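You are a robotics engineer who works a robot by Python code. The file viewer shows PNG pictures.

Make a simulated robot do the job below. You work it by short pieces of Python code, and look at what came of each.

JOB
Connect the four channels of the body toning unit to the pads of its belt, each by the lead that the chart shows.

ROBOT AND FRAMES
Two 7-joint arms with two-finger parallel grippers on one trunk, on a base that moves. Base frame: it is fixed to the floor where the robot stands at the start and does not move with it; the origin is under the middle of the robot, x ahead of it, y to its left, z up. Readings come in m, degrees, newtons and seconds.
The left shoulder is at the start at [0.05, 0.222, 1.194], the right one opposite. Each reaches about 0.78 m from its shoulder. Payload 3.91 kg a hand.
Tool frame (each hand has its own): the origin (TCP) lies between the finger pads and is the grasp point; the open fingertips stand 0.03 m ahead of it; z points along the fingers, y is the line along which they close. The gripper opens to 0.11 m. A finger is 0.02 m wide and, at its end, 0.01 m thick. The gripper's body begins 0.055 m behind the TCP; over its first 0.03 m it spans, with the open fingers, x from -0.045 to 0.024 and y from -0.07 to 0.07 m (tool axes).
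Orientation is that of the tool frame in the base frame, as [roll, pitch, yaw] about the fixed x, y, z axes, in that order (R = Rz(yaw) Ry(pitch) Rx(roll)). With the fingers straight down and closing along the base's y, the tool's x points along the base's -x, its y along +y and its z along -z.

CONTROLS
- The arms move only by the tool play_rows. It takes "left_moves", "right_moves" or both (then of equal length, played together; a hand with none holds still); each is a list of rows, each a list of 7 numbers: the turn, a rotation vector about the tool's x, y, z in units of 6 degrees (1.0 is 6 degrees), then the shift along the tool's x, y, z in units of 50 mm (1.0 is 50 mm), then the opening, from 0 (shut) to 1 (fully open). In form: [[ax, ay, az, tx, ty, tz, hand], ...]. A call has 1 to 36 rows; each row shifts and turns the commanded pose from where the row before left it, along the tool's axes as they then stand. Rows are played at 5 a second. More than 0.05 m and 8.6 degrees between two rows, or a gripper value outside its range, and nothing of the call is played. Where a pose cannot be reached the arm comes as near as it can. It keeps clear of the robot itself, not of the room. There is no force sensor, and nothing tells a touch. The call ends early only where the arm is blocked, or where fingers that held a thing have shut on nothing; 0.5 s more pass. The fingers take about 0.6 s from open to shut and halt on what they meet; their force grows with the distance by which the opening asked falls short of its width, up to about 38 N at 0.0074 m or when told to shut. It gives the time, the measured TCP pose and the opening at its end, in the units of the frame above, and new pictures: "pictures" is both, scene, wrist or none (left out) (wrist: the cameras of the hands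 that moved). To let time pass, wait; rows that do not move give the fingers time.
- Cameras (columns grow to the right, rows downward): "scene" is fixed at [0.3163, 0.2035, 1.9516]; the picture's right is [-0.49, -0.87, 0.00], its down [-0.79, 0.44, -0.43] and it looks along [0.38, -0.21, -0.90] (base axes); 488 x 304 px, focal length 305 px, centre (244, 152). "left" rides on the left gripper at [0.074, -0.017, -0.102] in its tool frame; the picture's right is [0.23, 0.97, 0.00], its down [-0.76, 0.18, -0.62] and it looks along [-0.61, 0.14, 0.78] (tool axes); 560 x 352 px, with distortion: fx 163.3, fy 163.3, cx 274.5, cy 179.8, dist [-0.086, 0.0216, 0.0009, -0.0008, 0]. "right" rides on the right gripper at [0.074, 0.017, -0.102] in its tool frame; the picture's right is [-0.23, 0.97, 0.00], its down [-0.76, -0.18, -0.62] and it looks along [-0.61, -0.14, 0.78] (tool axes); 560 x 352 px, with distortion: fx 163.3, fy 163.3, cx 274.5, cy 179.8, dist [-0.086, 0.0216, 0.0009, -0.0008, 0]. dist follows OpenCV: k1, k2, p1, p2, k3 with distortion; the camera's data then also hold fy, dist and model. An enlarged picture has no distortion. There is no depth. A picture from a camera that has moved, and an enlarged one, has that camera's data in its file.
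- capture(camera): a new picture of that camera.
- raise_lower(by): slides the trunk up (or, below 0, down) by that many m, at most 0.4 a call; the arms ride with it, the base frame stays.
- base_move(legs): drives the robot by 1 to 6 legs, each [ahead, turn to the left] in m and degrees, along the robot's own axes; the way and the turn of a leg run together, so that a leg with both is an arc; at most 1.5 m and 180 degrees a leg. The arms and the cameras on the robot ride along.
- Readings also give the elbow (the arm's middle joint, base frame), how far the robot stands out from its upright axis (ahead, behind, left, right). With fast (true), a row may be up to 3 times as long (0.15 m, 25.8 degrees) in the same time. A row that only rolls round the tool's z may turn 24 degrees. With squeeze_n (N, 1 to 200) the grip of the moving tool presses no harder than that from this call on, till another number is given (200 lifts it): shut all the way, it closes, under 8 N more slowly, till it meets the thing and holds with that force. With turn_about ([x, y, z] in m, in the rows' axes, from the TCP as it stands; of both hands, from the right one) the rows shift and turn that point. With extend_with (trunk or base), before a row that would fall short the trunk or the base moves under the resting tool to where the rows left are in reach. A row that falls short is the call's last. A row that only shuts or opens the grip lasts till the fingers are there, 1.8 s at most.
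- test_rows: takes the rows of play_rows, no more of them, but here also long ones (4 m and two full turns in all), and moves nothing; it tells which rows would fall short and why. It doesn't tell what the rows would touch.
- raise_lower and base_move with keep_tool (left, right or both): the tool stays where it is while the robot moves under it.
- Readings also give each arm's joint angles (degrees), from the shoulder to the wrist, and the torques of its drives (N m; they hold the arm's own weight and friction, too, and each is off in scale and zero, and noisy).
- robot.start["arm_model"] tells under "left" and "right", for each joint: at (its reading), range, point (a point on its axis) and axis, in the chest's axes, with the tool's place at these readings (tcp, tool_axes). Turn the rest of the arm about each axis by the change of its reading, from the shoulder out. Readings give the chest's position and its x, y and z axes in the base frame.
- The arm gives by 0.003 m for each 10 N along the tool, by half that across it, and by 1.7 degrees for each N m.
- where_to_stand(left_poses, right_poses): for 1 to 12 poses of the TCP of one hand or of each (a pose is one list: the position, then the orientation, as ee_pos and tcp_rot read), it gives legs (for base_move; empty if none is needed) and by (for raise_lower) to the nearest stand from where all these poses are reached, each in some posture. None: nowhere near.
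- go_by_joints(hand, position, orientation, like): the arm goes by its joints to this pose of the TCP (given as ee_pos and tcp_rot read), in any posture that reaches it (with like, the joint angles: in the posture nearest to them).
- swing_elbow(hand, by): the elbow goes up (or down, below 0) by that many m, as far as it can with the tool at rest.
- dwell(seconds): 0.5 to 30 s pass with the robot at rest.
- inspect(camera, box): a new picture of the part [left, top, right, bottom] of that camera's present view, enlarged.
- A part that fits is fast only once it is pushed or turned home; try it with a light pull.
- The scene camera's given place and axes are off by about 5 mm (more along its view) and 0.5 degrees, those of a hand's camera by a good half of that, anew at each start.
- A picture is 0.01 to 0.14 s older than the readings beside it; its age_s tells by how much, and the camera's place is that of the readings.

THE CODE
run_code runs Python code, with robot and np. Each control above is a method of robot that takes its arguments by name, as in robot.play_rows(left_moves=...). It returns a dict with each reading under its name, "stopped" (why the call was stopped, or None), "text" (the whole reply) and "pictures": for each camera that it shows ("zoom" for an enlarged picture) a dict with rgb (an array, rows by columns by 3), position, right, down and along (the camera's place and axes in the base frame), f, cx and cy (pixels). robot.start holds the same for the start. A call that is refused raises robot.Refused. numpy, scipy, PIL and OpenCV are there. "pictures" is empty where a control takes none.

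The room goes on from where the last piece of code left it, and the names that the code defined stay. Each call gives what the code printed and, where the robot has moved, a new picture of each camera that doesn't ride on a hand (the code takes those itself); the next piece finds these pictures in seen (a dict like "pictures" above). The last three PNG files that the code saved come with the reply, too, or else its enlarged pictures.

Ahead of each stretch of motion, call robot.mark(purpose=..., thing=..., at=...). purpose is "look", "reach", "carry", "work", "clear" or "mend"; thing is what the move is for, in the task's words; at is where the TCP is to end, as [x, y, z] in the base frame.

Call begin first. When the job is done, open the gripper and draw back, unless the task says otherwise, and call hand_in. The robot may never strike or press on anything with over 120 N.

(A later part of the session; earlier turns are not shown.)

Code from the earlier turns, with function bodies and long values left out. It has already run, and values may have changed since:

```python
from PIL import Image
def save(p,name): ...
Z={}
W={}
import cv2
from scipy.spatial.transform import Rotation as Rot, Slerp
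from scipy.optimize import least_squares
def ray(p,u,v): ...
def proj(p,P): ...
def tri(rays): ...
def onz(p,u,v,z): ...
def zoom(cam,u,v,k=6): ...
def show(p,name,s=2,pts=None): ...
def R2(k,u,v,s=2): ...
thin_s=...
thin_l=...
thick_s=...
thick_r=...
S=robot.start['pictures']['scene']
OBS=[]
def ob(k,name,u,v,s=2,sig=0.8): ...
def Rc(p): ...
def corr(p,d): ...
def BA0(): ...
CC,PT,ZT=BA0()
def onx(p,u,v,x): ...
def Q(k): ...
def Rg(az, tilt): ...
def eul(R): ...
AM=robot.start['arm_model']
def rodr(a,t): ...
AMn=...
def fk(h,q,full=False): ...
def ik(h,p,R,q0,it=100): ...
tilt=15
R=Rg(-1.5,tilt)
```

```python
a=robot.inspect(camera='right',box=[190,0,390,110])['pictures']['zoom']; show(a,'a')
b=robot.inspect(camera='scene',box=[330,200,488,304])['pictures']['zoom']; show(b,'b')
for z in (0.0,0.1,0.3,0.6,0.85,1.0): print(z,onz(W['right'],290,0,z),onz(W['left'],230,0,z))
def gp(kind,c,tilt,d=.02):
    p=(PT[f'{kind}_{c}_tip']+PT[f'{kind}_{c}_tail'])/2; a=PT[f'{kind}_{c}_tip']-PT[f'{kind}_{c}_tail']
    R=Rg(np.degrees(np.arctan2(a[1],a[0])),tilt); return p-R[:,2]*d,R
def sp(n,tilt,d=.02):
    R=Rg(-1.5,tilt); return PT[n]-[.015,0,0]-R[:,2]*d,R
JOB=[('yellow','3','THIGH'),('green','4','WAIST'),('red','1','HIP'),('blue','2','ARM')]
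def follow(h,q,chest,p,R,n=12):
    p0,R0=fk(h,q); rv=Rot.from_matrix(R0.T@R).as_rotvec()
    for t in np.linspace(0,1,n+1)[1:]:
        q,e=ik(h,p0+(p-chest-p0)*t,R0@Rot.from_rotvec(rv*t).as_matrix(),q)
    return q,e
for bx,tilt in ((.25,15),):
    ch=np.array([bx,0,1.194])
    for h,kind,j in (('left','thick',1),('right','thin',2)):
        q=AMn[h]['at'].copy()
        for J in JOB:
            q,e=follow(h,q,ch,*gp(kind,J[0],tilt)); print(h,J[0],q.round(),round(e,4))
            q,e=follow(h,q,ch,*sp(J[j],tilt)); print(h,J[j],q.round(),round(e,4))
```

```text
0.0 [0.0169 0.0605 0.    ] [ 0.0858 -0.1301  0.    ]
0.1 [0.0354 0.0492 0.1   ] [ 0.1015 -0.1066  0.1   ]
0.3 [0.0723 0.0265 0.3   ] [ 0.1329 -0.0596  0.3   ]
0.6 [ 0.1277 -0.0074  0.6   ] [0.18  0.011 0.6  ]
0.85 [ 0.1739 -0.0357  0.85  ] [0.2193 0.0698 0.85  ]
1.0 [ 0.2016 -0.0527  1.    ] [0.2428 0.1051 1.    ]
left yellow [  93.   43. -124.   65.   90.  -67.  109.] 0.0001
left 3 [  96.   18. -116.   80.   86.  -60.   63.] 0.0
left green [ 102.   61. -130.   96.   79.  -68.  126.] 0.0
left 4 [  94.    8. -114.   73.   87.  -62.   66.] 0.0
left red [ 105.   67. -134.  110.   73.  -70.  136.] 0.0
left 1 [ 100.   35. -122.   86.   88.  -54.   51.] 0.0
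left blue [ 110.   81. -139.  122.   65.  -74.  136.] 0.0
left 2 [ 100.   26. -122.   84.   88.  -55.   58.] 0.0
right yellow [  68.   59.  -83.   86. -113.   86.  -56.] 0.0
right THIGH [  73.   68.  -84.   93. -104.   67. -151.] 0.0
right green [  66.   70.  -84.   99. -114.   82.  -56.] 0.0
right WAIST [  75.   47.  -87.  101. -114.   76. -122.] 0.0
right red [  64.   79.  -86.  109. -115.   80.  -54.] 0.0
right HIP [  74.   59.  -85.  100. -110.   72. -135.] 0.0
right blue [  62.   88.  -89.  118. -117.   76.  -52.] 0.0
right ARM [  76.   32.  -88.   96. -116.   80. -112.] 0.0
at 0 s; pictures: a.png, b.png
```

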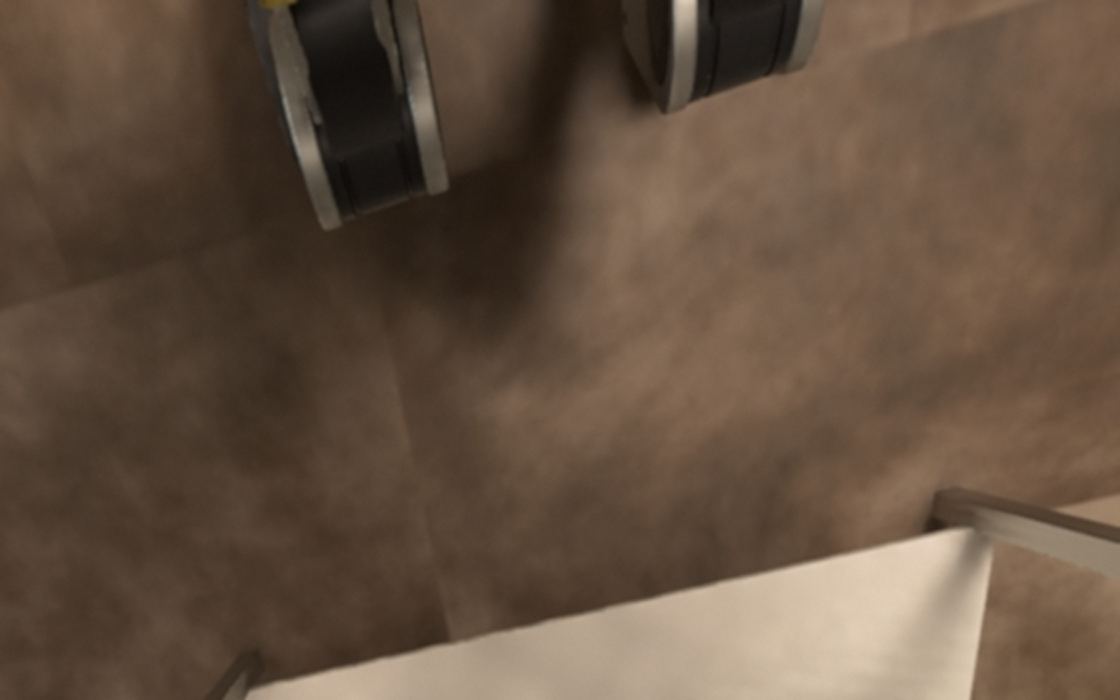

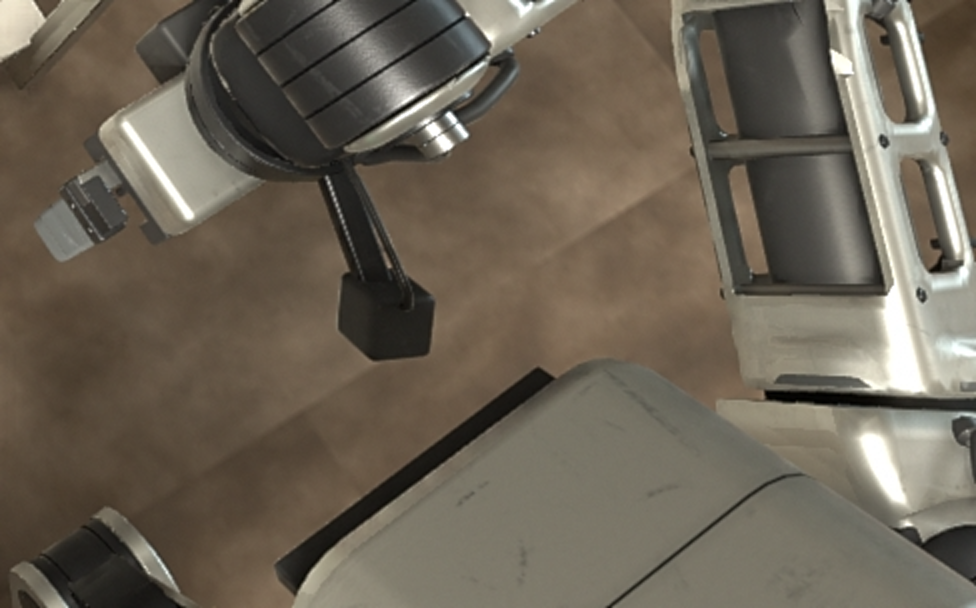

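```python
robot.mark(purpose='reach',thing='the leads on the table',at=[0.607,0.185,1.167])
r=robot.base_move(legs=[[0.25,0]]); print(r['text'])
STOPS={0:robot.start,1:r}; cur=r; stop=1
def cap(h):
    p=robot.capture(camera=h)['pictures'][h]; p['cam']=h; p['stop']=stop; return p
def pose(r,h): return np.array(r[h+'_ee_pos']),Rot.from_euler('xyz',r[h+'_tcp_rot'],degrees=True).as_matrix()
W0=dict(W)
for h in ['left','right']:
    W[h]=cap(h); show(W[h],h)
    for rr,w in ((robot.start,W0[h]),(r,W[h])):
        p,R=pose(rr,h); print(h,R.T@(w['position']-p),(R.T@Rc(w)).T.ravel())
```

```text
clock: 6.2
left_ee_pos: [0.5805, 0.1863, 1.1683]
left_tcp_rot: [180.0, 0.1, -179.8]
left_finger_gap: 0.1098
left_joint angles: [128.3, 49.4, -102.3, 114.4, 119.4, -95.7, 63.9]
left_joint torques: [6.91, -3.14, 5.06, -2.62, 0.0, -0.01, -0.06]
left_elbow: [0.437, 0.4325, 1.318]
right_ee_pos: [0.5499, -0.1017, 1.175]
right_tcp_rot: [-179.9, 0.0, 179.9]
right_finger_gap: 0.1097
right_joint angles: [98.0, 31.2, -62.9, 115.6, -68.7, 114.4, -89.4]
right_joint torques: [12.16, -0.38, 3.7, -3.89, 0.1, -0.14, -0.23]
right_elbow: [0.5354, -0.3606, 1.238]
trunk travel left (down, up): [-0.436, 0.047]
robot x, y, heading: [0.2211, -0.002, -0.1]
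stands out: [0.403, 0.293, 0.499, 0.429]
chest position: [0.2238, 0.0004, 1.1937]
chest axes: [[1.0, 0.0, 0.0], [0.0, 1.0, 0.0], [0.0, 0.0, 1.0]]
stopped in leg 1: the robot was blocked (the scanner: something stands in the base's way); the commanded pose is now the measured one
left [ 0.072  -0.0166 -0.1042] [ 0.2264  0.974  -0.0006 -0.7629  0.1769 -0.6219 -0.6056  0.1413  0.7831]
left [ 0.0713 -0.0177 -0.1027] [ 0.2254  0.9743 -0.0003 -0.7623  0.1762 -0.6228 -0.6067  0.1406  0.7824]
right [ 0.0726  0.0182 -0.1016] [-0.2246  0.9744 -0.0018 -0.7617 -0.1767 -0.6234 -0.6078 -0.1387  0.7819]
right [ 0.0738  0.0166 -0.1015] [-0.2254  0.9743 -0.0022 -0.7617 -0.1776 -0.6231 -0.6075 -0.1388  0.7821]
at 6 s; pictures: scene, left.png, right.png
```

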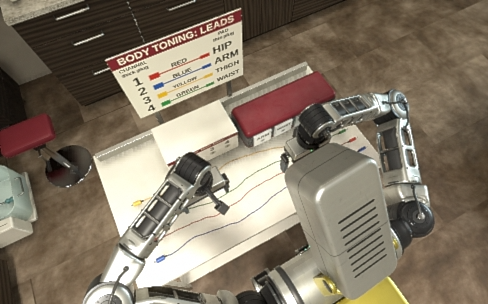

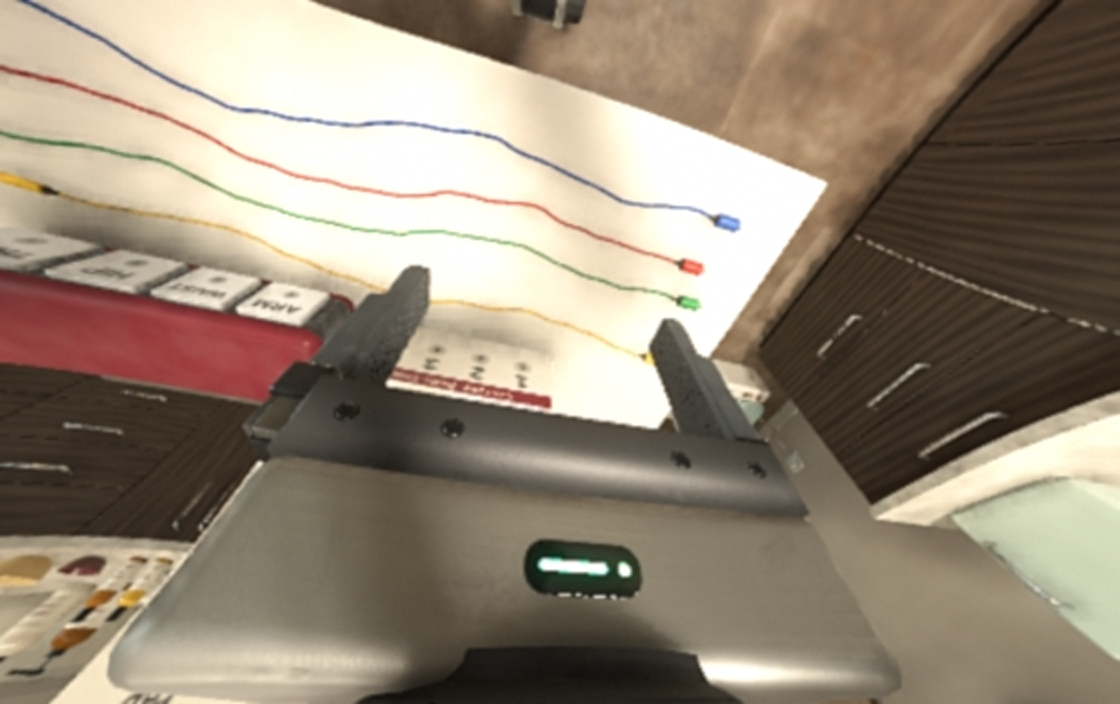

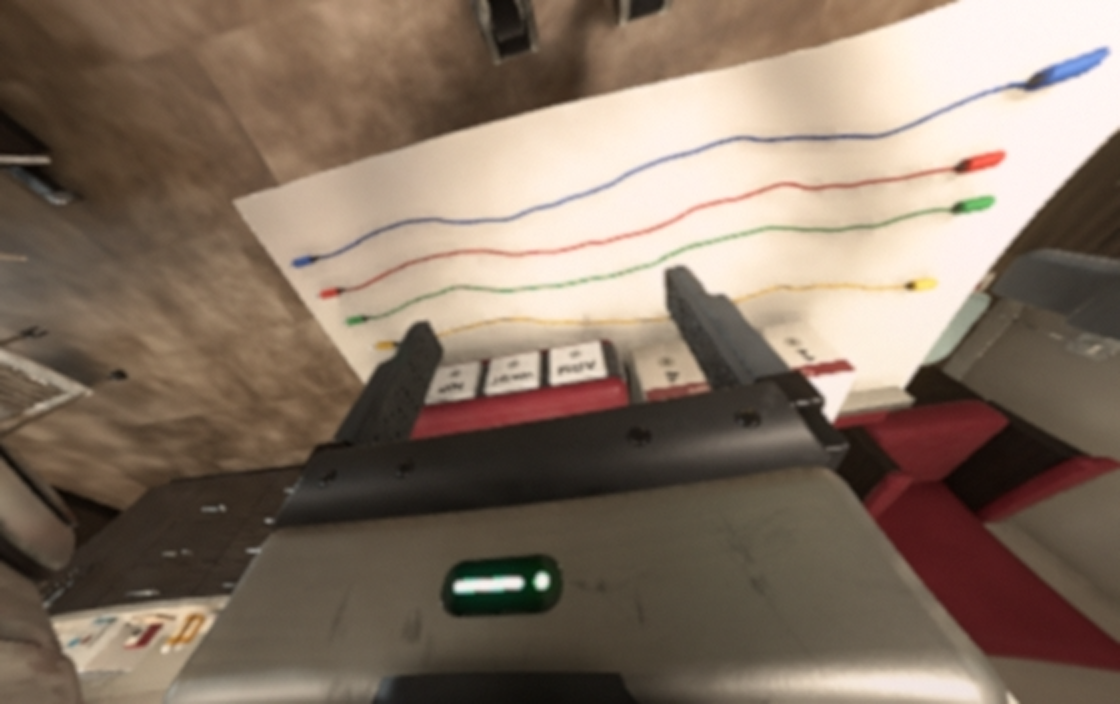

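```python
for h in W: print(W0[h]['position'],W[h]['position'],W[h]['position']-W0[h]['position'],np.degrees(Rot.from_matrix(Rc(W[h])@Rc(W0[h]).T).as_rotvec()))
def zat(h,P,k=6,key=None):
    base=S if h=='scene' else W[h]
    u,v=proj(corr(base,CC[h]),P); p=zoom(h,u,v,k); p['cam']=h; p['stop']=stop
    if key: Z[key]=p
    return p
def hole(p,uv,win=14,rad=None):
    g=p['rgb'].astype(float).mean(2); gb=cv2.GaussianBlur(g,(0,0),1.2)
    u,v=int(uv[0]),int(uv[1])
    if not(win<u<g.shape[1]-win and win<v<g.shape[0]-win): return None
    w=gb[v-win:v+win+1,u-win:u+win+1]; j,i=np.unravel_index(w.argmin(),w.shape); c=np.array([u-win+i+.5,v-win+j+.5])
    yy,xx=np.mgrid[:g.shape[0],:g.shape[1]]+.5
    for _ in range(4):
        m=np.hypot(xx-c[0],yy-c[1])<rad
        lo=gb[m].min(); hi=np.percentile(g[m],70); wgt=np.clip((lo+.75*(hi-lo)-g)/(.5*(hi-lo)),0,1)*m
        c=np.array([(wgt*xx).sum(),(wgt*yy).sum()])/wgt.sum()
    return c
def tile(p,c,half=40,s=3,pts=None,label=''):
    M=np.array([[s,0,s*(half-c[0]+.5)-.5],[0,s,s*(half-c[1]+.5)-.5]])
    im=cv2.warpAffine(p['rgb'],M,(int(2*half*s),int(2*half*s)),flags=cv2.INTER_CUBIC)
    for q in np.atleast_2d(c if pts is None else pts):
        cv2.circle(im,(int(round((s*(q[0]-c[0]+half)-.5)*16)),int(round((s*(q[1]-c[1]+half)-.5)*16))),12,(255,0,255),-1,cv2.LINE_AA,4)
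    cv2.putText(im,label,(3,14),0,.5,(0,0,255),1); return im
def sheet(ts,name,n=4):
    ts=list(ts)
    while len(ts)%n: ts.append(np.zeros_like(ts[0]))
    Image.fromarray(np.vstack([np.hstack(ts[i:i+n]) for i in range(0,len(ts),n)])).save(name+'.png')
ts=[];new=[]
for h,ns in (('left',['1','2','3','ARM','WAIST','HIP']),('right',['1','4','ARM','WAIST','HIP'])):
    for n in ns:
        k=f'{h}{stop}_{n}'; p=zat(h,PT[n],6,k); uv=proj(Q(k),PT[n]); z=(PT[n]-p['position'])@p['along']
        c=hole(p,uv,14,.0055*p['f']/z); print(k,uv,c); ts.append(tile(p,c,label=k)); new.append((k,n,c[0],c[1],.3))
sheet(ts,'a')
```

```text
[0.2854 0.1689 1.2713] [0.5091 0.1684 1.2709] [ 0.2237 -0.0005 -0.0004] [-0.0035 -0.0731 -0.0575]
[ 0.2528 -0.0841  1.2771] [ 0.4761 -0.0848  1.2765] [ 0.2233 -0.0007 -0.0006] [ 0.0255  0.0142 -0.0434]
left1_1 [281.8577 175.9819] [279.2568 176.1793]
left1_2 [284.1239 174.7547] [282.1301 174.8279]
left1_3 [285.8639 176.3621] [283.8177 176.3087]
left1_ARM [288.2482 181.4969] [284.7058 180.0719]
left1_WAIST [276.6107 174.51  ] [272.8463 173.0906]
left1_HIP [258.3742 173.4732] [253.4734 170.9219]
right1_1 [267.6364 175.4913] [263.5723 175.4751]
right1_4 [271.8852 175.7722] [267.8531 175.682 ]
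right1_ARM [278.6602 173.2755] [273.4246 172.9695]
right1_WAIST [282.5684 173.8004] [278.1779 173.3433]
right1_HIP [285.0554 171.986 ] [281.2377 171.1818]
at 6 s; pictures: a.png
```

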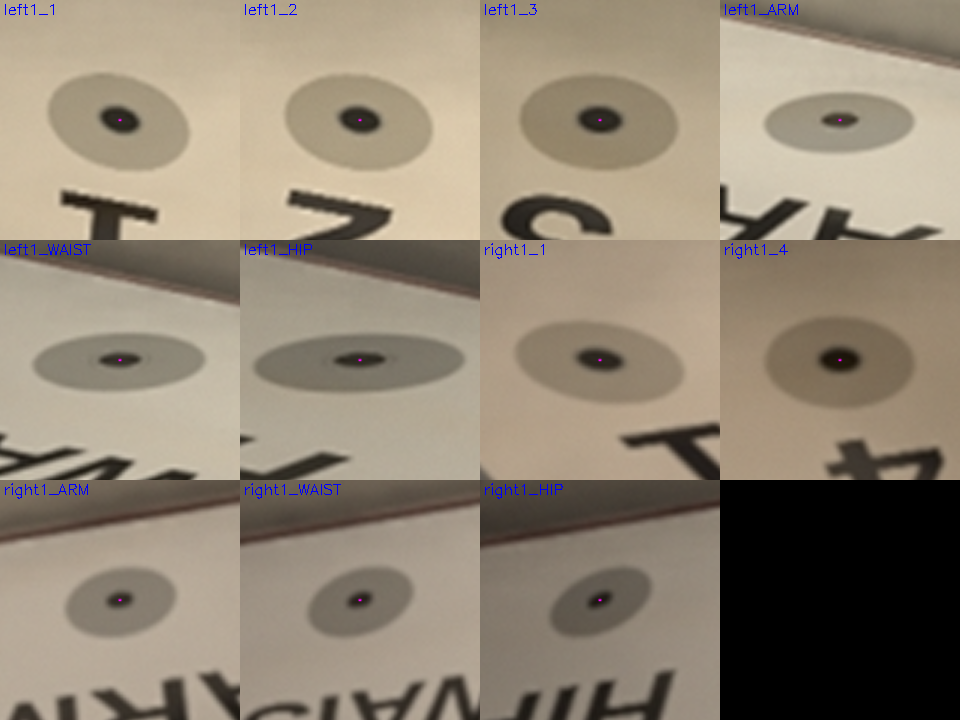

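```python
OBS+=new
from scipy.ndimage import map_coordinates, gaussian_filter1d
from scipy.spatial import ConvexHull
def cmask(rgb,c):
    hsv=cv2.cvtColor(rgb,cv2.COLOR_RGB2HSV).astype(int); H,S_,V=hsv[...,0],hsv[...,1],hsv[...,2]
    return {'yellow':(H>15)&(H<32)&(S_>140)&(V>90),'green':(H>45)&(H<85)&(S_>80)&(V>35),'blue':(H>100)&(H<125)&(S_>80)&(V>40),'red':((H<7)|(H>172))&(S_>130)&(V>60)}[c]
def basis(a):
    e=np.cross(a,[.01,.02,1]); e/=np.linalg.norm(e); return e,np.cross(a,e)
TH=np.linspace(0,2*np.pi,72,endpoint=False)
def circ(c,a,r):
    e,f=basis(a); return c+r*(np.outer(np.cos(TH),e)+np.outer(np.sin(TH),f))
def hullof(p,c,a,r,L):
    uv=proj(p,np.vstack([circ(c+a*L/2,a,r),circ(c-a*L/2,a,r)])); H=ConvexHull(uv); return uv[H.vertices],H.equations
def sdist(eq,pts): return (pts@eq[:,:2].T+eq[:,2]).max(1)
def sample_poly(V,step=2.):
    V2=np.vstack([V,V[:1]]); d=np.diff(V2,axis=0); l=np.linalg.norm(d,axis=1); s=np.r_[0,np.cumsum(l)]
    t=np.arange(0,s[-1],step); i=np.searchsorted(s,t,'right')-1
    return V2[i]+d[i]*((t-s[i])/l[i])[:,None],np.stack([d[i,1],-d[i,0]],1)/l[i,None]
def edges(rgb,P,N,w=3.,mask=None,thr=6):
    s=np.arange(-w-1,w+1.01,.25); X=P[:,None,:]+N[:,None,:]*s[None,:,None]
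    I=np.stack([map_coordinates(rgb[...,k].astype(float),[X[...,1]-.5,X[...,0]-.5],order=1,mode='nearest') for k in range(3)],-1)
    G=np.linalg.norm(gaussian_filter1d(I,2.5,axis=1,order=1),axis=2)*4; G2=G[:,4:-4]; j=G2.argmax(1)+4; k=np.arange(len(P))
    a,b,c=G[k,j-1],G[k,j],G[k,j+1]; ok=(b>=a)&(b>=c)&(b>thr); off=s[j]+.25*.5*(a-c)/np.minimum(a-2*b+c,-1e-9)*ok
    E=P+N*off[:,None]; ok&=(P[:,0]>w+1)&(P[:,1]>w+1)&(P[:,0]<rgb.shape[1]-w-1)&(P[:,1]<rgb.shape[0]-w-1)
    if mask is not None:
        g=lambda X:map_coordinates(mask.astype(float),[X[:,1]-.5,X[:,0]-.5],order=1)
        ok&=(g(E-2.5*N)>.5)&(g(E+3*N)<.5)
    return E[ok],ok
def avec(az,el=0): return np.array([np.cos(az)*np.cos(el),np.sin(az)*np.cos(el),np.sin(el)])
DIM={'thick':[.010,.029],'thin':[.007,.030]}
def fit_table(p,kind,c,P0,az,free=False):
    r,L=DIM[kind]; m=cmask(p['rgb'],c); z=(P0-p['position'])@p['along']; k=int(.8*r*p['f']/z)|1
    mo=cv2.morphologyEx(cv2.morphologyEx(m.astype(np.uint8),cv2.MORPH_CLOSE,np.ones((5,5))),cv2.MORPH_OPEN,cv2.getStructuringElement(cv2.MORPH_ELLIPSE,(k,k)))
    n,lab,st,cen=cv2.connectedComponentsWithStats(mo); i=1+np.argmin(np.linalg.norm(cen[1:]-proj(p,P0),axis=1))
    C=onz(p,*(cen[i]+.5),P0[2]); x=np.array([C[0],C[1],az*.01,r,L])
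    for w in (7,4,3,2.5):
        V,_=hullof(p,np.r_[x[:2],P0[2]],avec(x[2]*100),x[3],x[4]); E,_=edges(p['rgb'],*sample_poly(V),w,m)
        def f(y):
            y=y if free else np.r_[y,r,L]
            return sdist(hullof(p,np.r_[y[:2],P0[2]],avec(y[2]*100),y[3],y[4])[1],E)
        s=least_squares(f,x if free else x[:3],loss='cauchy',f_scale=w/6,x_scale=.001); x[:len(s.x)]=s.x
    return np.r_[x[:2],P0[2]],x[2]*100,x[3],x[4],E,np.median(np.abs(s.fun))
AZ={}
for kind in DIM:
    for c in thin_s:
        n=f'{kind}_{c}'; PT[n]=(PT[n+'_tip']+PT[n+'_tail'])/2; a=PT[n+'_tip']-PT[n+'_tail']; AZ[n]=np.arctan2(a[1],a[0])
todo=[('pl','thick',c) for c in thin_s]+[('pr','thin',c) for c in thin_s]+[('L_thin','thin',c) for c in thin_s]+[('R_thick','thick',c) for c in thin_s]+[('L_thick','thick',c) for c in ['red','green']]
for h,kind,cs in (('left','thick',['blue','red','green']),('right','thick',['red','green','yellow']),('right','thin',['blue','red','green'])):
    for c in cs:
        k=f'{h}{stop}_{kind}_{c}'; zat(h,PT[f'{kind}_{c}'],6,k); todo.append((k,kind,c))
ts=[];new=[]
for k,kind,c in todo:
    n=f'{kind}_{c}'; C,az,r_,L,E,res=fit_table(Q(k),kind,c,PT[n],AZ[n],True); uv=proj(Q(k),C)
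    print(k,n,C,round(np.degrees(az),1),round(r_*2000,2),round(L*1000,2),len(E),round(res,2)); ts.append(tile(Z[k],uv,45,2,E,k)); new.append((k,n,*uv,.5))
sheet(ts,'a',6)
```

```text
pl thick_yellow [0.7871 0.4092 0.8648] 84.9 16.44 25.38 44 0.07
pl thick_green [0.679  0.4154 0.8648] 88.7 16.46 25.56 47 0.07
pl thick_red [0.6286 0.3923 0.8648] 88.9 16.34 26.94 49 0.08
pl thick_blue [0.5642 0.4096 0.8649] 89.3 16.38 25.97 49 0.08
pr thin_yellow [ 0.7126 -0.4084  0.8618] -95.1 -11.61 24.17 50 0.09
pr thin_green [ 0.659  -0.4277  0.8619] -91.5 -11.75 27.22 48 0.07
pr thin_red [ 0.6086 -0.4383  0.8619] -91.4 -11.55 27.3 50 0.09
pr thin_blue [ 0.5567 -0.4459  0.8619] -90.5 -11.58 27.54 50 0.07
L_thin thin_yellow [ 0.7125 -0.4069  0.8618] -95.7 11.4 26.38 54 0.11
L_thin thin_green [ 0.6587 -0.427   0.8619] -91.3 11.68 26.97 62 0.08
L_thin thin_red [ 0.6083 -0.4377  0.8619] -91.5 11.5 27.1 68 0.08
L_thin thin_blue [ 0.5565 -0.4447  0.8619] -90.7 11.47 28.35 73 0.06
R_thick thick_yellow [0.7868 0.4067 0.8648] 83.9 16.12 27.27 49 0.23
R_thick thick_green [0.679  0.4125 0.8648] 88.1 16.32 29.17 57 0.11
R_thick thick_red [0.6288 0.3911 0.8648] 88.2 16.11 27.38 63 0.11
R_thick thick_blue [0.5645 0.4079 0.8649] 89.3 16.16 27.22 68 0.1
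L_thick thick_red [0.6289 0.392  0.8648] 88.6 16.19 27.41 57 0.09
L_thick thick_green [0.6789 0.4142 0.8648] 88.0 16.52 27.21 51 0.15
left1_thick_blue thick_blue [0.5653 0.4081 0.8649] 89.1 16.02 27.83 96 0.17
left1_thick_red thick_red [0.6298 0.3914 0.8648] 88.4 16.37 27.52 90 0.12
left1_thick_green thick_green [0.6802 0.4136 0.8648] 88.4 16.41 27.46 83 0.1
right1_thick_red thick_red [0.6284 0.3901 0.8648] 88.7 16.34 27.47 147 0.21
right1_thick_green thick_green [0.6787 0.4123 0.8648] 88.7 16.26 27.61 137 0.19
right1_thick_yellow thick_yellow [0.7865 0.4052 0.8648] 84.5 16.5 27.18 105 0.12
right1_thin_blue thin_blue [ 0.5558 -0.4475  0.8619] -90.7 11.5 27.35 74 0.11
right1_thin_red thin_red [ 0.6077 -0.4398  0.8619] -91.5 11.46 27.34 70 0.08
right1_thin_green thin_green [ 0.6579 -0.4293  0.8619] -91.5 -11.44 27.17 67 0.06
at 6 s; pictures: a.png
```

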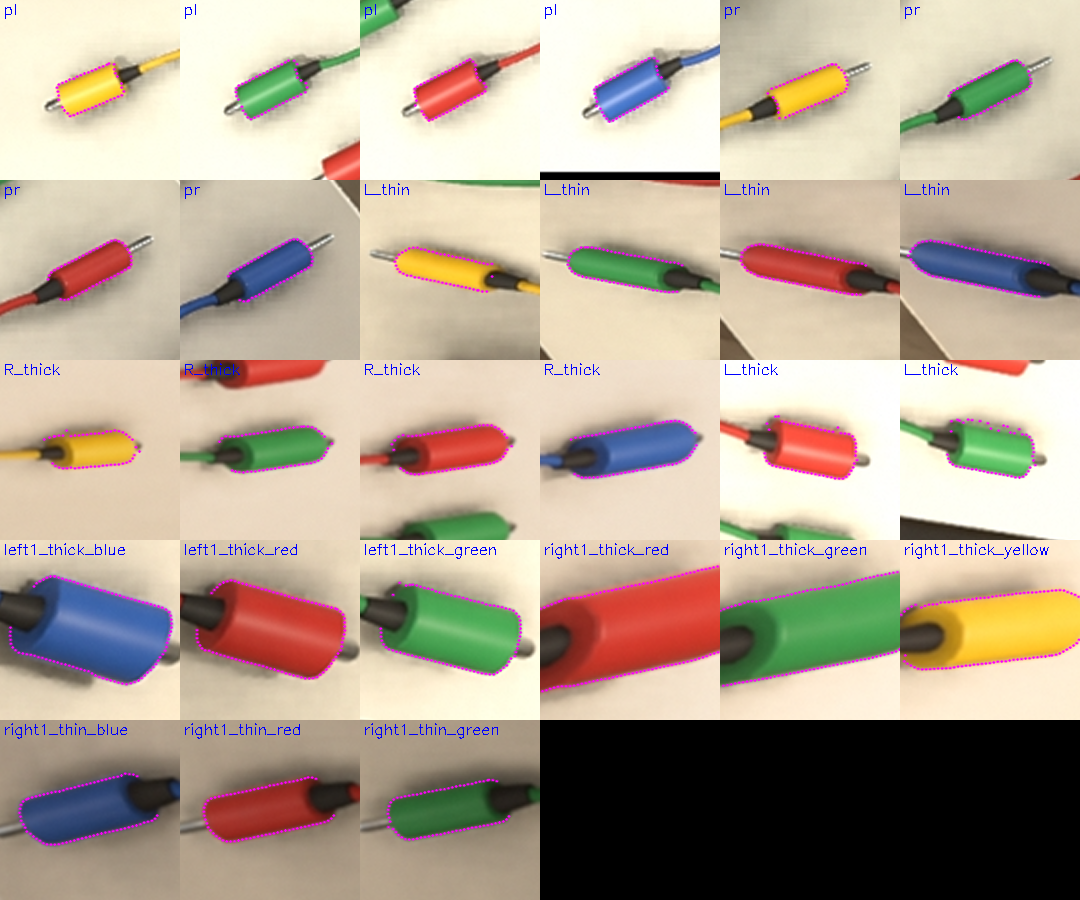

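```python
DIM={'thick':[.0082,.0275],'thin':[.00575,.0274]}
for k,kind,c in todo:
    n=f'{kind}_{c}'; C,az,r_,L,E,res=fit_table(Q(k),kind,c,PT[n],AZ[n]); OBS.append((k,n,*proj(Q(k),C),.5))
    if k in('pl','pr'): AZ[n]=az
for i,o in enumerate(OBS):
    if o[0] in('S_u1','S_b1','S_b2','L_belt'):
        p=Z[o[0]]; c=hole(p,o[2:4],4,.0055*p['f']/((PT[o[1]]-p['position'])@p['along'])); OBS[i]=(o[0],o[1],*c,.3)
UN=['1','2','3','4']; BN=['ARM','WAIST','HIP','THIGH']; CAMS=['scene','left','right']
ROW={'u':np.array([.8145,.11,.905,-.029,.0622]),'b':np.array([.763,-.25,.905,-.024,.0925])}; SN={}
def rowpts(g): return g[:3]+np.outer((1.5-np.arange(4))*g[4],[-np.sin(g[3]),np.cos(g[3]),0])
def BA(verbose=True):
    global ZT
    names=sorted({o[1] for o in OBS}-set(UN+BN)); al=UN+BN+names; idx={n:i for i,n in enumerate(al)}
    views=sorted({(Z[o[0]]['cam'],Z[o[0]]['stop'] if Z[o[0]]['cam']!='scene' else 0) for o in OBS})
    vi=np.array([views.index((Z[o[0]]['cam'],Z[o[0]]['stop'] if Z[o[0]]['cam']!='scene' else 0)) for o in OBS]); ci=np.array([CAMS.index(Z[o[0]]['cam']) for o in OBS]); pi=np.array([idx[o[1]] for o in OBS])
    Rs=np.array([Rc(Z[o[0]]) for o in OBS]); Ts=np.array([Z[o[0]]['position'] for o in OBS])
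    xy=np.array([[(o[2]-Z[o[0]]['cx'])/Z[o[0]]['f'],(o[3]-Z[o[0]]['cy'])/Z[o[0]]['f']] for o in OBS]); sg=np.array([o[4]/Z[o[0]]['f'] for o in OBS])
    nv=len(views); sv=np.array([[np.radians(.07)]*3+[.0006]*3 if v[0]!='scene' else [1e-5]*6 for v in views])
    sc=np.array([[np.radians(.5*k)]*3+[.005*k]*3 for k in (1,.6,.6)])
    hz=np.array([DIM['thin'][0] if n.startswith('thin') else DIM['thick'][0] if n.startswith('thick') else 0 for n in names]); sz=np.array([.002 if n[0]=='c' else .0005 if n.endswith(('tip','tail')) else .0002 for n in names])
    def un(x): return x[:18].reshape(3,6),x[18],x[19:24],x[24:29],x[29:29+6*nv].reshape(-1,6),x[29+6*nv:].reshape(-1,3)
    def f(x):
        C,zt,gu,gb,N,P=un(x); PP=np.vstack([rowpts(gu),rowpts(gb),P]); D=C[ci]+N[vi]
        X=Rot.from_rotvec(-D[:,:3]).apply(np.einsum('nji,nj->ni',Rs,PP[pi]-Ts)-D[:,3:])
        return np.r_[((X[:,:2]/X[:,2:]-xy)/sg[:,None]).ravel(),(C/sc).ravel(),(N/sv).ravel(),(P[:,2]-zt-hz)/sz]
    x0=np.r_[np.ravel([CC[c] for c in CAMS]),ZT,ROW['u'],ROW['b'],np.ravel([SN.get(v,np.zeros(6)) for v in views]),np.ravel([PT[n] for n in names])]
    s=least_squares(f,x0,x_scale=.001,loss='soft_l1',f_scale=2.5)
    C,ZT,ROW['u'],ROW['b'],N,P=un(s.x); sd=un(np.sqrt(np.diag(np.linalg.inv(s.jac.T@s.jac))))
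    for i,c in enumerate(CAMS): CC[c]=C[i]
    for i,v in enumerate(views): SN[v]=N[i]
    for n,p in zip(al,np.vstack([rowpts(ROW['u']),rowpts(ROW['b']),P])): PT[n]=p
    if verbose:
        print('cost',round(s.cost,1),len(OBS),'table',round(ZT,4),round(sd[1],4)); print('unit',ROW['u'],sd[2]); print('belt',ROW['b'],sd[3])
        for i,c in enumerate(CAMS): print(c,np.degrees(C[i,:3]).round(2),C[i,3:],sd[0][i,3:])
        for v in views:
            if v[1]>=stop-1 and v[0]!='scene': print(v,np.degrees(SN[v][:3]).round(2),SN[v][3:])
        e=np.linalg.norm(s.fun[:2*len(OBS)].reshape(-1,2),axis=1); print([(OBS[i][:2],round(e[i],1)) for i in np.where(e>3)[0]])
BA()
for n in AZ: print(n,PT[n],round(np.degrees(AZ[n]),1),(PT[n+'_tip']-PT[n])@avec(AZ[n]),(PT[n+'_tail']-PT[n])@avec(AZ[n]))
def Q(k):
    p=Z[k] if isinstance(k,str) else k
    return corr(p,CC[p['cam']]+SN.get((p['cam'],p['stop']),0))
```

```text
cost 28.6 94 table 0.857 0.0026
unit [ 0.8145  0.11    0.9068 -0.0322  0.062 ] [0.0027 0.0024 0.0025 0.0031 0.0002]
belt [ 0.7623 -0.2502  0.906  -0.028   0.0921] [0.0028 0.0026 0.0025 0.003  0.0003]
scene [-0.27 -0.96  0.3 ] [ 0.0006 -0.0022  0.0018] [0.0028 0.0035 0.0027]
left [-0.29  0.13  0.06] [-0.0008 -0.0004 -0.0012] [0.0021 0.0021 0.0021]
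right [-0.27 -0.13  0.28] [ 0.0017 -0.0005  0.0002] [0.0021 0.0021 0.0021]
('left', 0) [-0.01 -0.03  0.03] [-0.      0.     -0.0001]
('left', 1) [-0.    0.04 -0.03] [ 0. -0.  0.]
('right', 0) [ 0.02 -0.02  0.01] [-0.0002 -0.0001  0.    ]
('right', 1) [-0.04  0.02  0.  ] [ 0.0003  0.0001 -0.    ]
[(('S_b2', 'WAIST'), np.float64(3.7))]
thick_yellow [0.7892 0.4077 0.8651] 84.9 0.023248892529096857 -0.02387846409133593
thick_green [0.6809 0.4143 0.8652] 88.8 0.02324571027882539 -0.023686314798136345
thick_red [0.6306 0.392  0.8652] 88.8 0.023012727269681225 -0.023189536608423822
thick_blue [0.5661 0.4088 0.8652] 89.4 0.02299169048063845 -0.023493862807350597
thin_yellow [ 0.7117 -0.4056  0.8627] -95.1 0.027483302233019577 -0.02355903510843844
thin_green [ 0.658  -0.4262  0.8627] -91.6 0.02777815800057996 -0.02388854368482755
thin_red [ 0.6077 -0.4365  0.8627] -91.4 0.027969354044827515 -0.023784832324838624
thin_blue [ 0.556  -0.444   0.8627] -90.4 0.027887618283525595 -0.02328071357253183
at 6 s; pictures: none, as the robot has not moved
```

```python
MT={'left':np.array([.074,-.017,-.102]),'right':np.array([.074,.017,-.102])}
def orth(M): U,_,Vt=np.linalg.svd(M); return U@Vt
MR={'left':orth(np.array([[.2255,.9743,-.0005],[-.7625,.1766,-.6224],[-.6062,.141,.7827]]).T),'right':orth(np.array([[-.225,.9743,-.0015],[-.7617,-.177,-.6232],[-.6075,-.1392,.782]]).T)}
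def toolcam(p,c=True):
    q=dict(p); h=p['cam']; q['position']=MT[h]; q['right'],q['down'],q['along']=MR[h].T
    return corr(q,CC[h]) if c else q
def ztool(h,P,k=6,key=None):
    u,v=proj(toolcam(W[h]),P); p=zoom(h,u,v,k); p['cam']=h; p['stop']=stop
    if key: Z[key]=p
    return p
ts=[]
for h in W:
    for sgn in (-1,1):
        p=ztool(h,[0,sgn*.055,.022],6,f'f_{h}{sgn}'); uv=proj(toolcam(p),np.array([[x,sgn*.0549,z] for x in(-.01,.01) for z in (.03,.02,.01)])); print(h,sgn,uv[[0,3]].ravel())
        im=p['rgb'].copy()
        for q in uv: cv2.circle(im,(int(q[0]),int(q[1])),2,(255,0,255),-1)
        ts.append(im)
sheet(ts,'a',2)
```

```text
left -1 [306.024  211.674  306.0737  96.2918]
left 1 [234.5186 194.4425 284.858   99.717 ]
right -1 [326.5503 192.7651 274.2378  97.1971]
right 1 [256.3922 213.7207 255.3796  97.5572]
at 6 s; pictures: a.png
```

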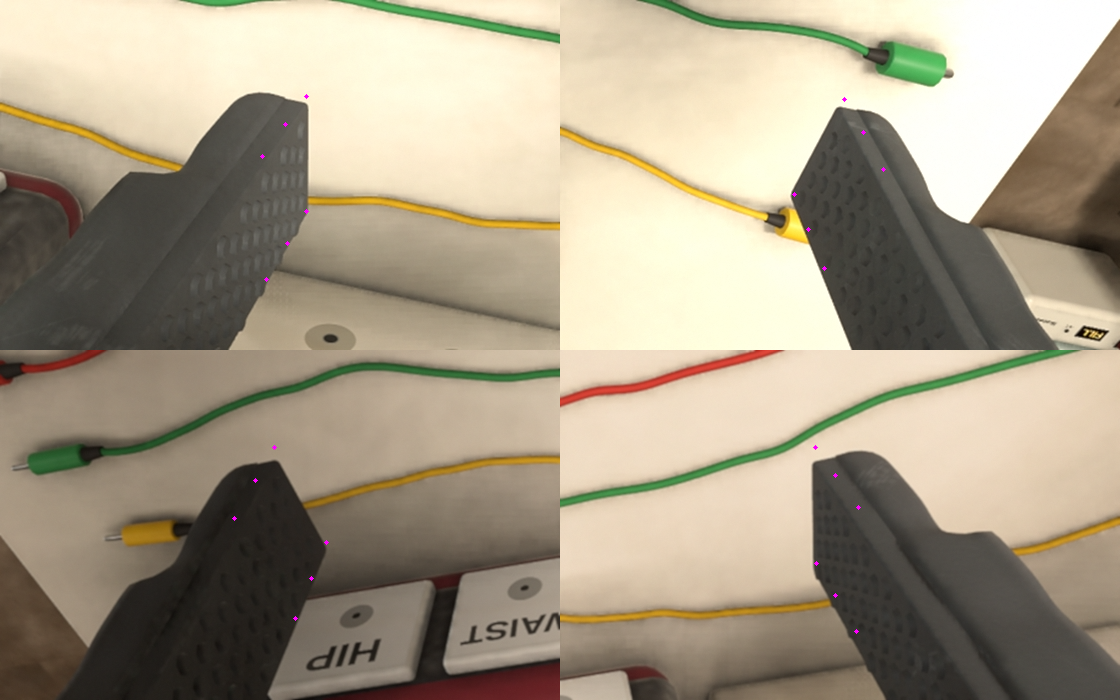

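```python
FC={('left',-1):[(307.5,209),(308,104)],('left',1):[(231.5,194),(278,106.5)],('right',-1):[(326.5,200),(278,110)],('right',1):[(254.5,225),(253,114)]}
ts=[]
for (h,sgn),cs in FC.items():
    for c in cs: ts.append(tile(Z[f'f_{h}{sgn}'],c,16,8,label=f'{h}{sgn}'))
sheet(ts,'a',4)
for h in W:
    def f(x):
        r=[]
        for sgn in(-1,1):
            p=toolcam(Z[f'f_{h}{sgn}']); 
            for c,sx in zip(FC[h,sgn],(-1,1)): r+=list(proj(p,np.array([sx*x[3],sgn*.0549,.03])+x[:3])-c)
        return r
    s=least_squares(f,[0,0,0,.009],x_scale=.001); print(h,s.x,s.fun.round(1),'camera shift in its axes',CC[h][3:]-MR[h].T@s.x[:3])
```

```text
left [-0.0011 -0.0001  0.001   0.0093] [-0.   1.4 -0.4  0.7  0.5 -1.4 -0.  -0.9] camera shift in its axes [-0.0005 -0.0006 -0.0027]
right [-0.0019 -0.0005 -0.0003  0.0096] [ 0.9  1.2 -0.5  0.7 -0.4 -1.4 -0.  -0.3] camera shift in its axes [ 0.0017 -0.0023 -0.0008]
at 6 s; pictures: a.png
```

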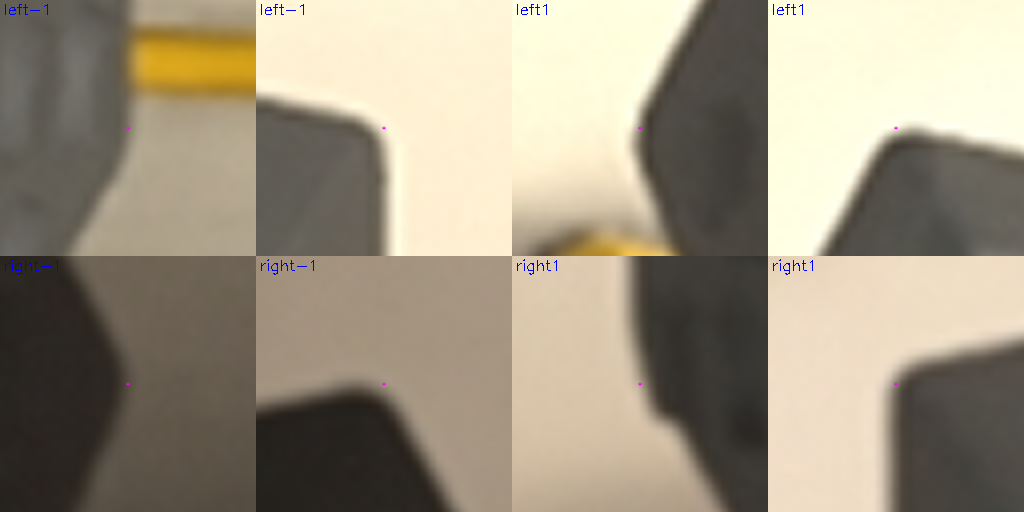

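```python
FC[('left',-1)][0]=(307.5,212.5); FC[('left',1)][0]=(230.5,194.5); FC[('right',1)][0]=(254,224)
def toolpose(h):
    w=Q(W[h]); t=toolcam(W[h]); R=Rc(w)@Rc(t).T; return w['position']-R@t['position'],R
pL,RL=toolpose('left')
p=zat('scene',pL+RL@[0,0,-.06],5,'S_gl'); show(p,'a',2,proj(Q(p),np.array([pL+RL@[x,y,-.055] for x in(-.045,.024) for y in(-.07,.07)])))
p=robot.inspect(camera='left',box=[100,150,240,260])['pictures']['zoom']; p['cam']='left'; p['stop']=1; Z['g1']=p; show(p,'b',2,proj(toolcam(p),np.array([[x,y,-.055] for x in(0,.01,.02) for y in(-.07,-.06,-.05)])))
p=robot.inspect(camera='left',box=[310,180,450,290])['pictures']['zoom']; p['cam']='left'; p['stop']=1; Z['g2']=p; show(p,'c',2,proj(toolcam(p),np.array([[x,y,-.055] for x in(0,.01,.02) for y in(.07,.06,.05)])))
```

```text
at 6 s; pictures: a.png, b.png, c.png
```

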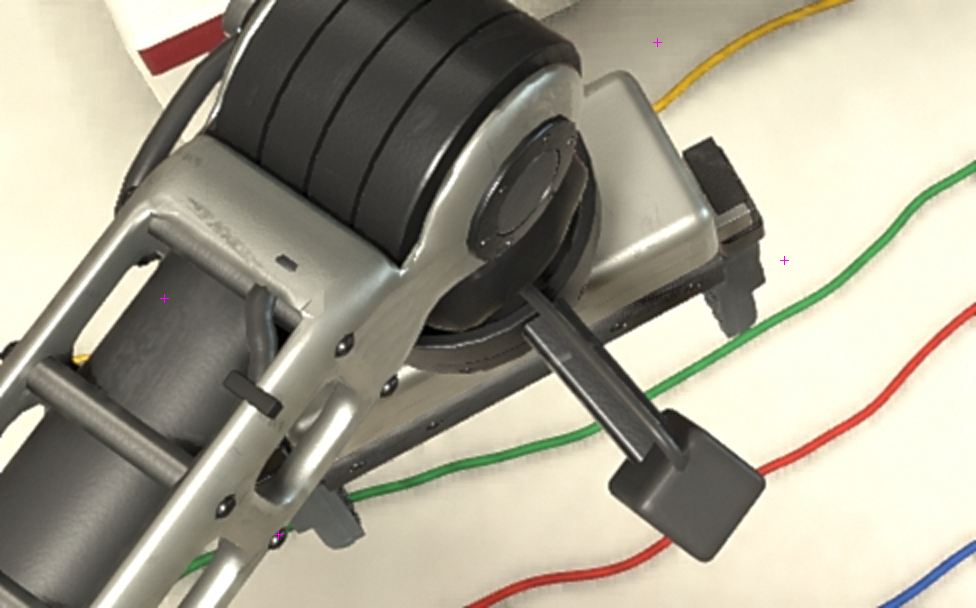

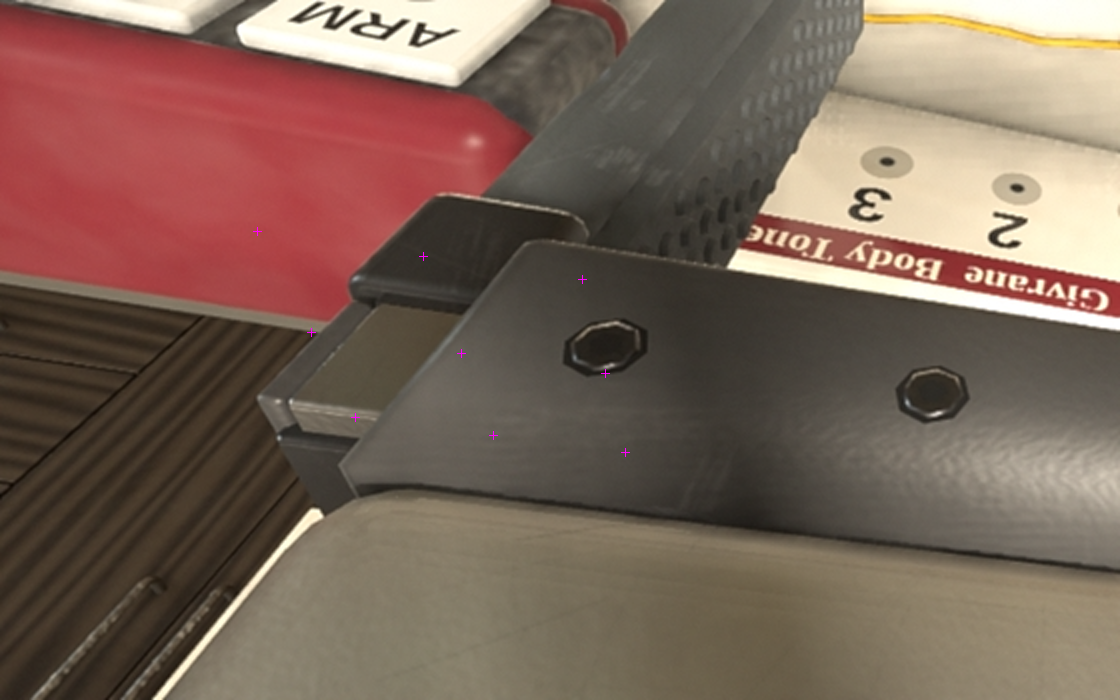

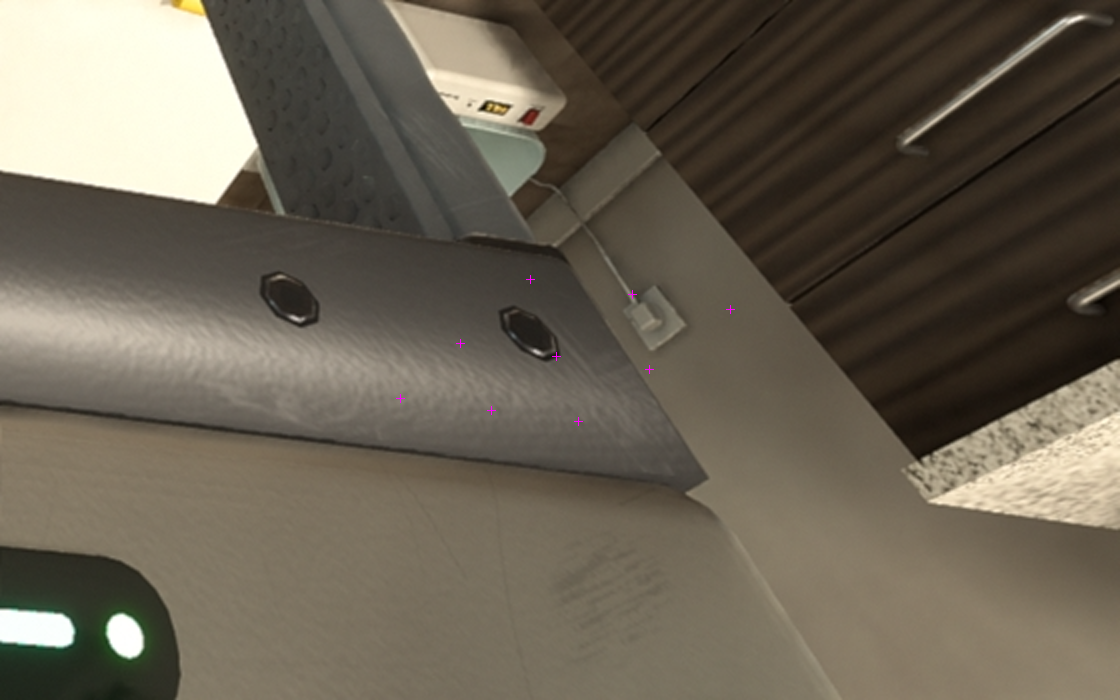

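```python
def totool(o,d,p,R): return R.T@(o-p),R.T@d
for (k,u,v),q in zip([('g1',605,348),('g1',933,393),('g2',290,298),('g2',529,333)],[(688,289),(618,329),(432,426),(357,467)]):
    print(tri([ray(toolcam(Z[k]),u/2,v/2),totool(*ray(Q('S_gl'),q[0]/2,q[1]/2),pL,RL)]))
for x in (.01,.015,.02,.024):
    print(x,[onx(toolcam(Z[k]),u/2,v/2,x) for k,u,v in [('g1',527,240),('g2',565,255),('g1',338,465),('g2',708,478),('g1',438,194)]],[onx(toolcam(W['left']),u/2,v/2,x) for u,v in[(110,675),(900,680)]])
for z in(-.09,-.1,-.11):
    out=[]
    for q in [(620,72),(722,240),(670,408),(765,482),(705,562),(608,485)]:
        o,d=totool(*ray(Q('S_gl'),q[0]/2,q[1]/2),pL,RL); out.append(o+d*(z-o[2])/d[2])
    print(out)
p=robot.inspect(camera='left',box=[0,100,130,200])['pictures']['zoom']; p['cam']='left'; p['stop']=1; Z['g3']=p; show(p,'a')
p=robot.inspect(camera='right',box=[270,160,370,215])['pictures']['zoom']; p['cam']='right'; p['stop']=1; Z['g4']=p; show(p,'b')
print('pad top',onx(Q('L_belt'),152/2,335/2,.7575),onx(Q('L_belt'),440/2,373/2,.7595),'pad bottom',onx(Q('L_belt'),385/2,186/2,.7575))
for z in (.97,.98,.99,1.0): print(z,'back edge',onz(Q('L_belt'),600/2,665/2,z),onz(Q('belt'),250,68,z),onz(Q('g1'),100/2,285/2,z))
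```

```text
(array([ 0.0207, -0.0452, -0.0612]), [0.0004039941224435688, 0.0004039941224435748])
(array([ 0.021 , -0.0249, -0.0611]), [3.3743563028766213e-05, 3.3743563028773146e-05])
(array([ 0.02  ,  0.0258, -0.0604]), [8.69060189915777e-06, 8.690601899185142e-06])
(array([ 0.0203,  0.0462, -0.0608]), [3.2340567196870043e-05, 3.234056719688117e-05])
0.01 [array([ 0.01  , -0.0618, -0.0429]), array([ 0.01  ,  0.0689, -0.0423]), array([ 0.01  , -0.0618, -0.065 ]), array([ 0.01  ,  0.0684, -0.0652]), array([ 0.01  , -0.0707, -0.0393])] [array([ 0.01  , -0.0584, -0.0972]), array([ 0.01  ,  0.0647, -0.0966])]
0.015 [array([ 0.015 , -0.0584, -0.0475]), array([ 0.015 ,  0.0622, -0.047 ]), array([ 0.015 , -0.0584, -0.0679]), array([ 0.015 ,  0.0618, -0.0681]), array([ 0.015 , -0.0666, -0.0442])] [array([ 0.015 , -0.0553, -0.0977]), array([ 0.015 ,  0.0583, -0.097 ])]
0.02 [array([ 0.02  , -0.055 , -0.0521]), array([ 0.02  ,  0.0555, -0.0516]), array([ 0.02  , -0.0551, -0.0708]), array([ 0.02  ,  0.0551, -0.071 ]), array([ 0.02  , -0.0626, -0.0491])] [array([ 0.02  , -0.0522, -0.0981]), array([ 0.02  ,  0.052 , -0.0975])]
0.024 [array([ 0.024 , -0.0523, -0.0558]), array([ 0.024 ,  0.0501, -0.0554]), array([ 0.024 , -0.0524, -0.0731]), array([ 0.024 ,  0.0498, -0.0733]), array([ 0.024 , -0.0593, -0.053 ])] [array([ 0.024 , -0.0497, -0.0984]), array([ 0.024 ,  0.0469, -0.0979])]
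[array([-0.0278, -0.054 , -0.09  ]), array([ 0.0234, -0.0553, -0.09  ]), array([ 0.054, -0.025, -0.09 ]), array([ 0.0807, -0.036 , -0.09  ]), array([ 0.0903, -0.0151, -0.09  ]), array([ 0.0631, -0.004 , -0.09  ])]
[array([-0.0236, -0.053 , -0.1   ]), array([ 0.0268, -0.0542, -0.1   ]), array([ 0.057 , -0.0244, -0.1   ]), array([ 0.0833, -0.0352, -0.1   ]), array([ 0.0928, -0.0146, -0.1   ]), array([ 0.066 , -0.0037, -0.1   ])]
[array([-0.0194, -0.052 , -0.11  ]), array([ 0.0303, -0.0532, -0.11  ]), array([ 0.06  , -0.0238, -0.11  ]), array([ 0.0859, -0.0344, -0.11  ]), array([ 0.0953, -0.0142, -0.11  ]), array([ 0.0689, -0.0033, -0.11  ])]
pad top [ 0.7575 -0.421   0.9547] [ 0.7595 -0.348   0.9533] pad bottom [ 0.7575 -0.4234  0.8848]
0.97 back edge [ 0.901  -0.3534  0.97  ] [ 0.9023 -0.3016  0.97  ] [ 0.9085 -0.2396  0.97  ]
0.98 back edge [ 0.8806 -0.3361  0.98  ] [ 0.8963 -0.2965  0.98  ] [ 0.8952 -0.2261  0.98  ]
0.99 back edge [ 0.8602 -0.3189  0.99  ] [ 0.8904 -0.2914  0.99  ] [ 0.882  -0.2126  0.99  ]
1.0 back edge [ 0.8398 -0.3016  1.    ] [ 0.8844 -0.2862  1.    ] [ 0.8687 -0.1991  1.    ]
at 6 s; pictures: a.png, b.png
```

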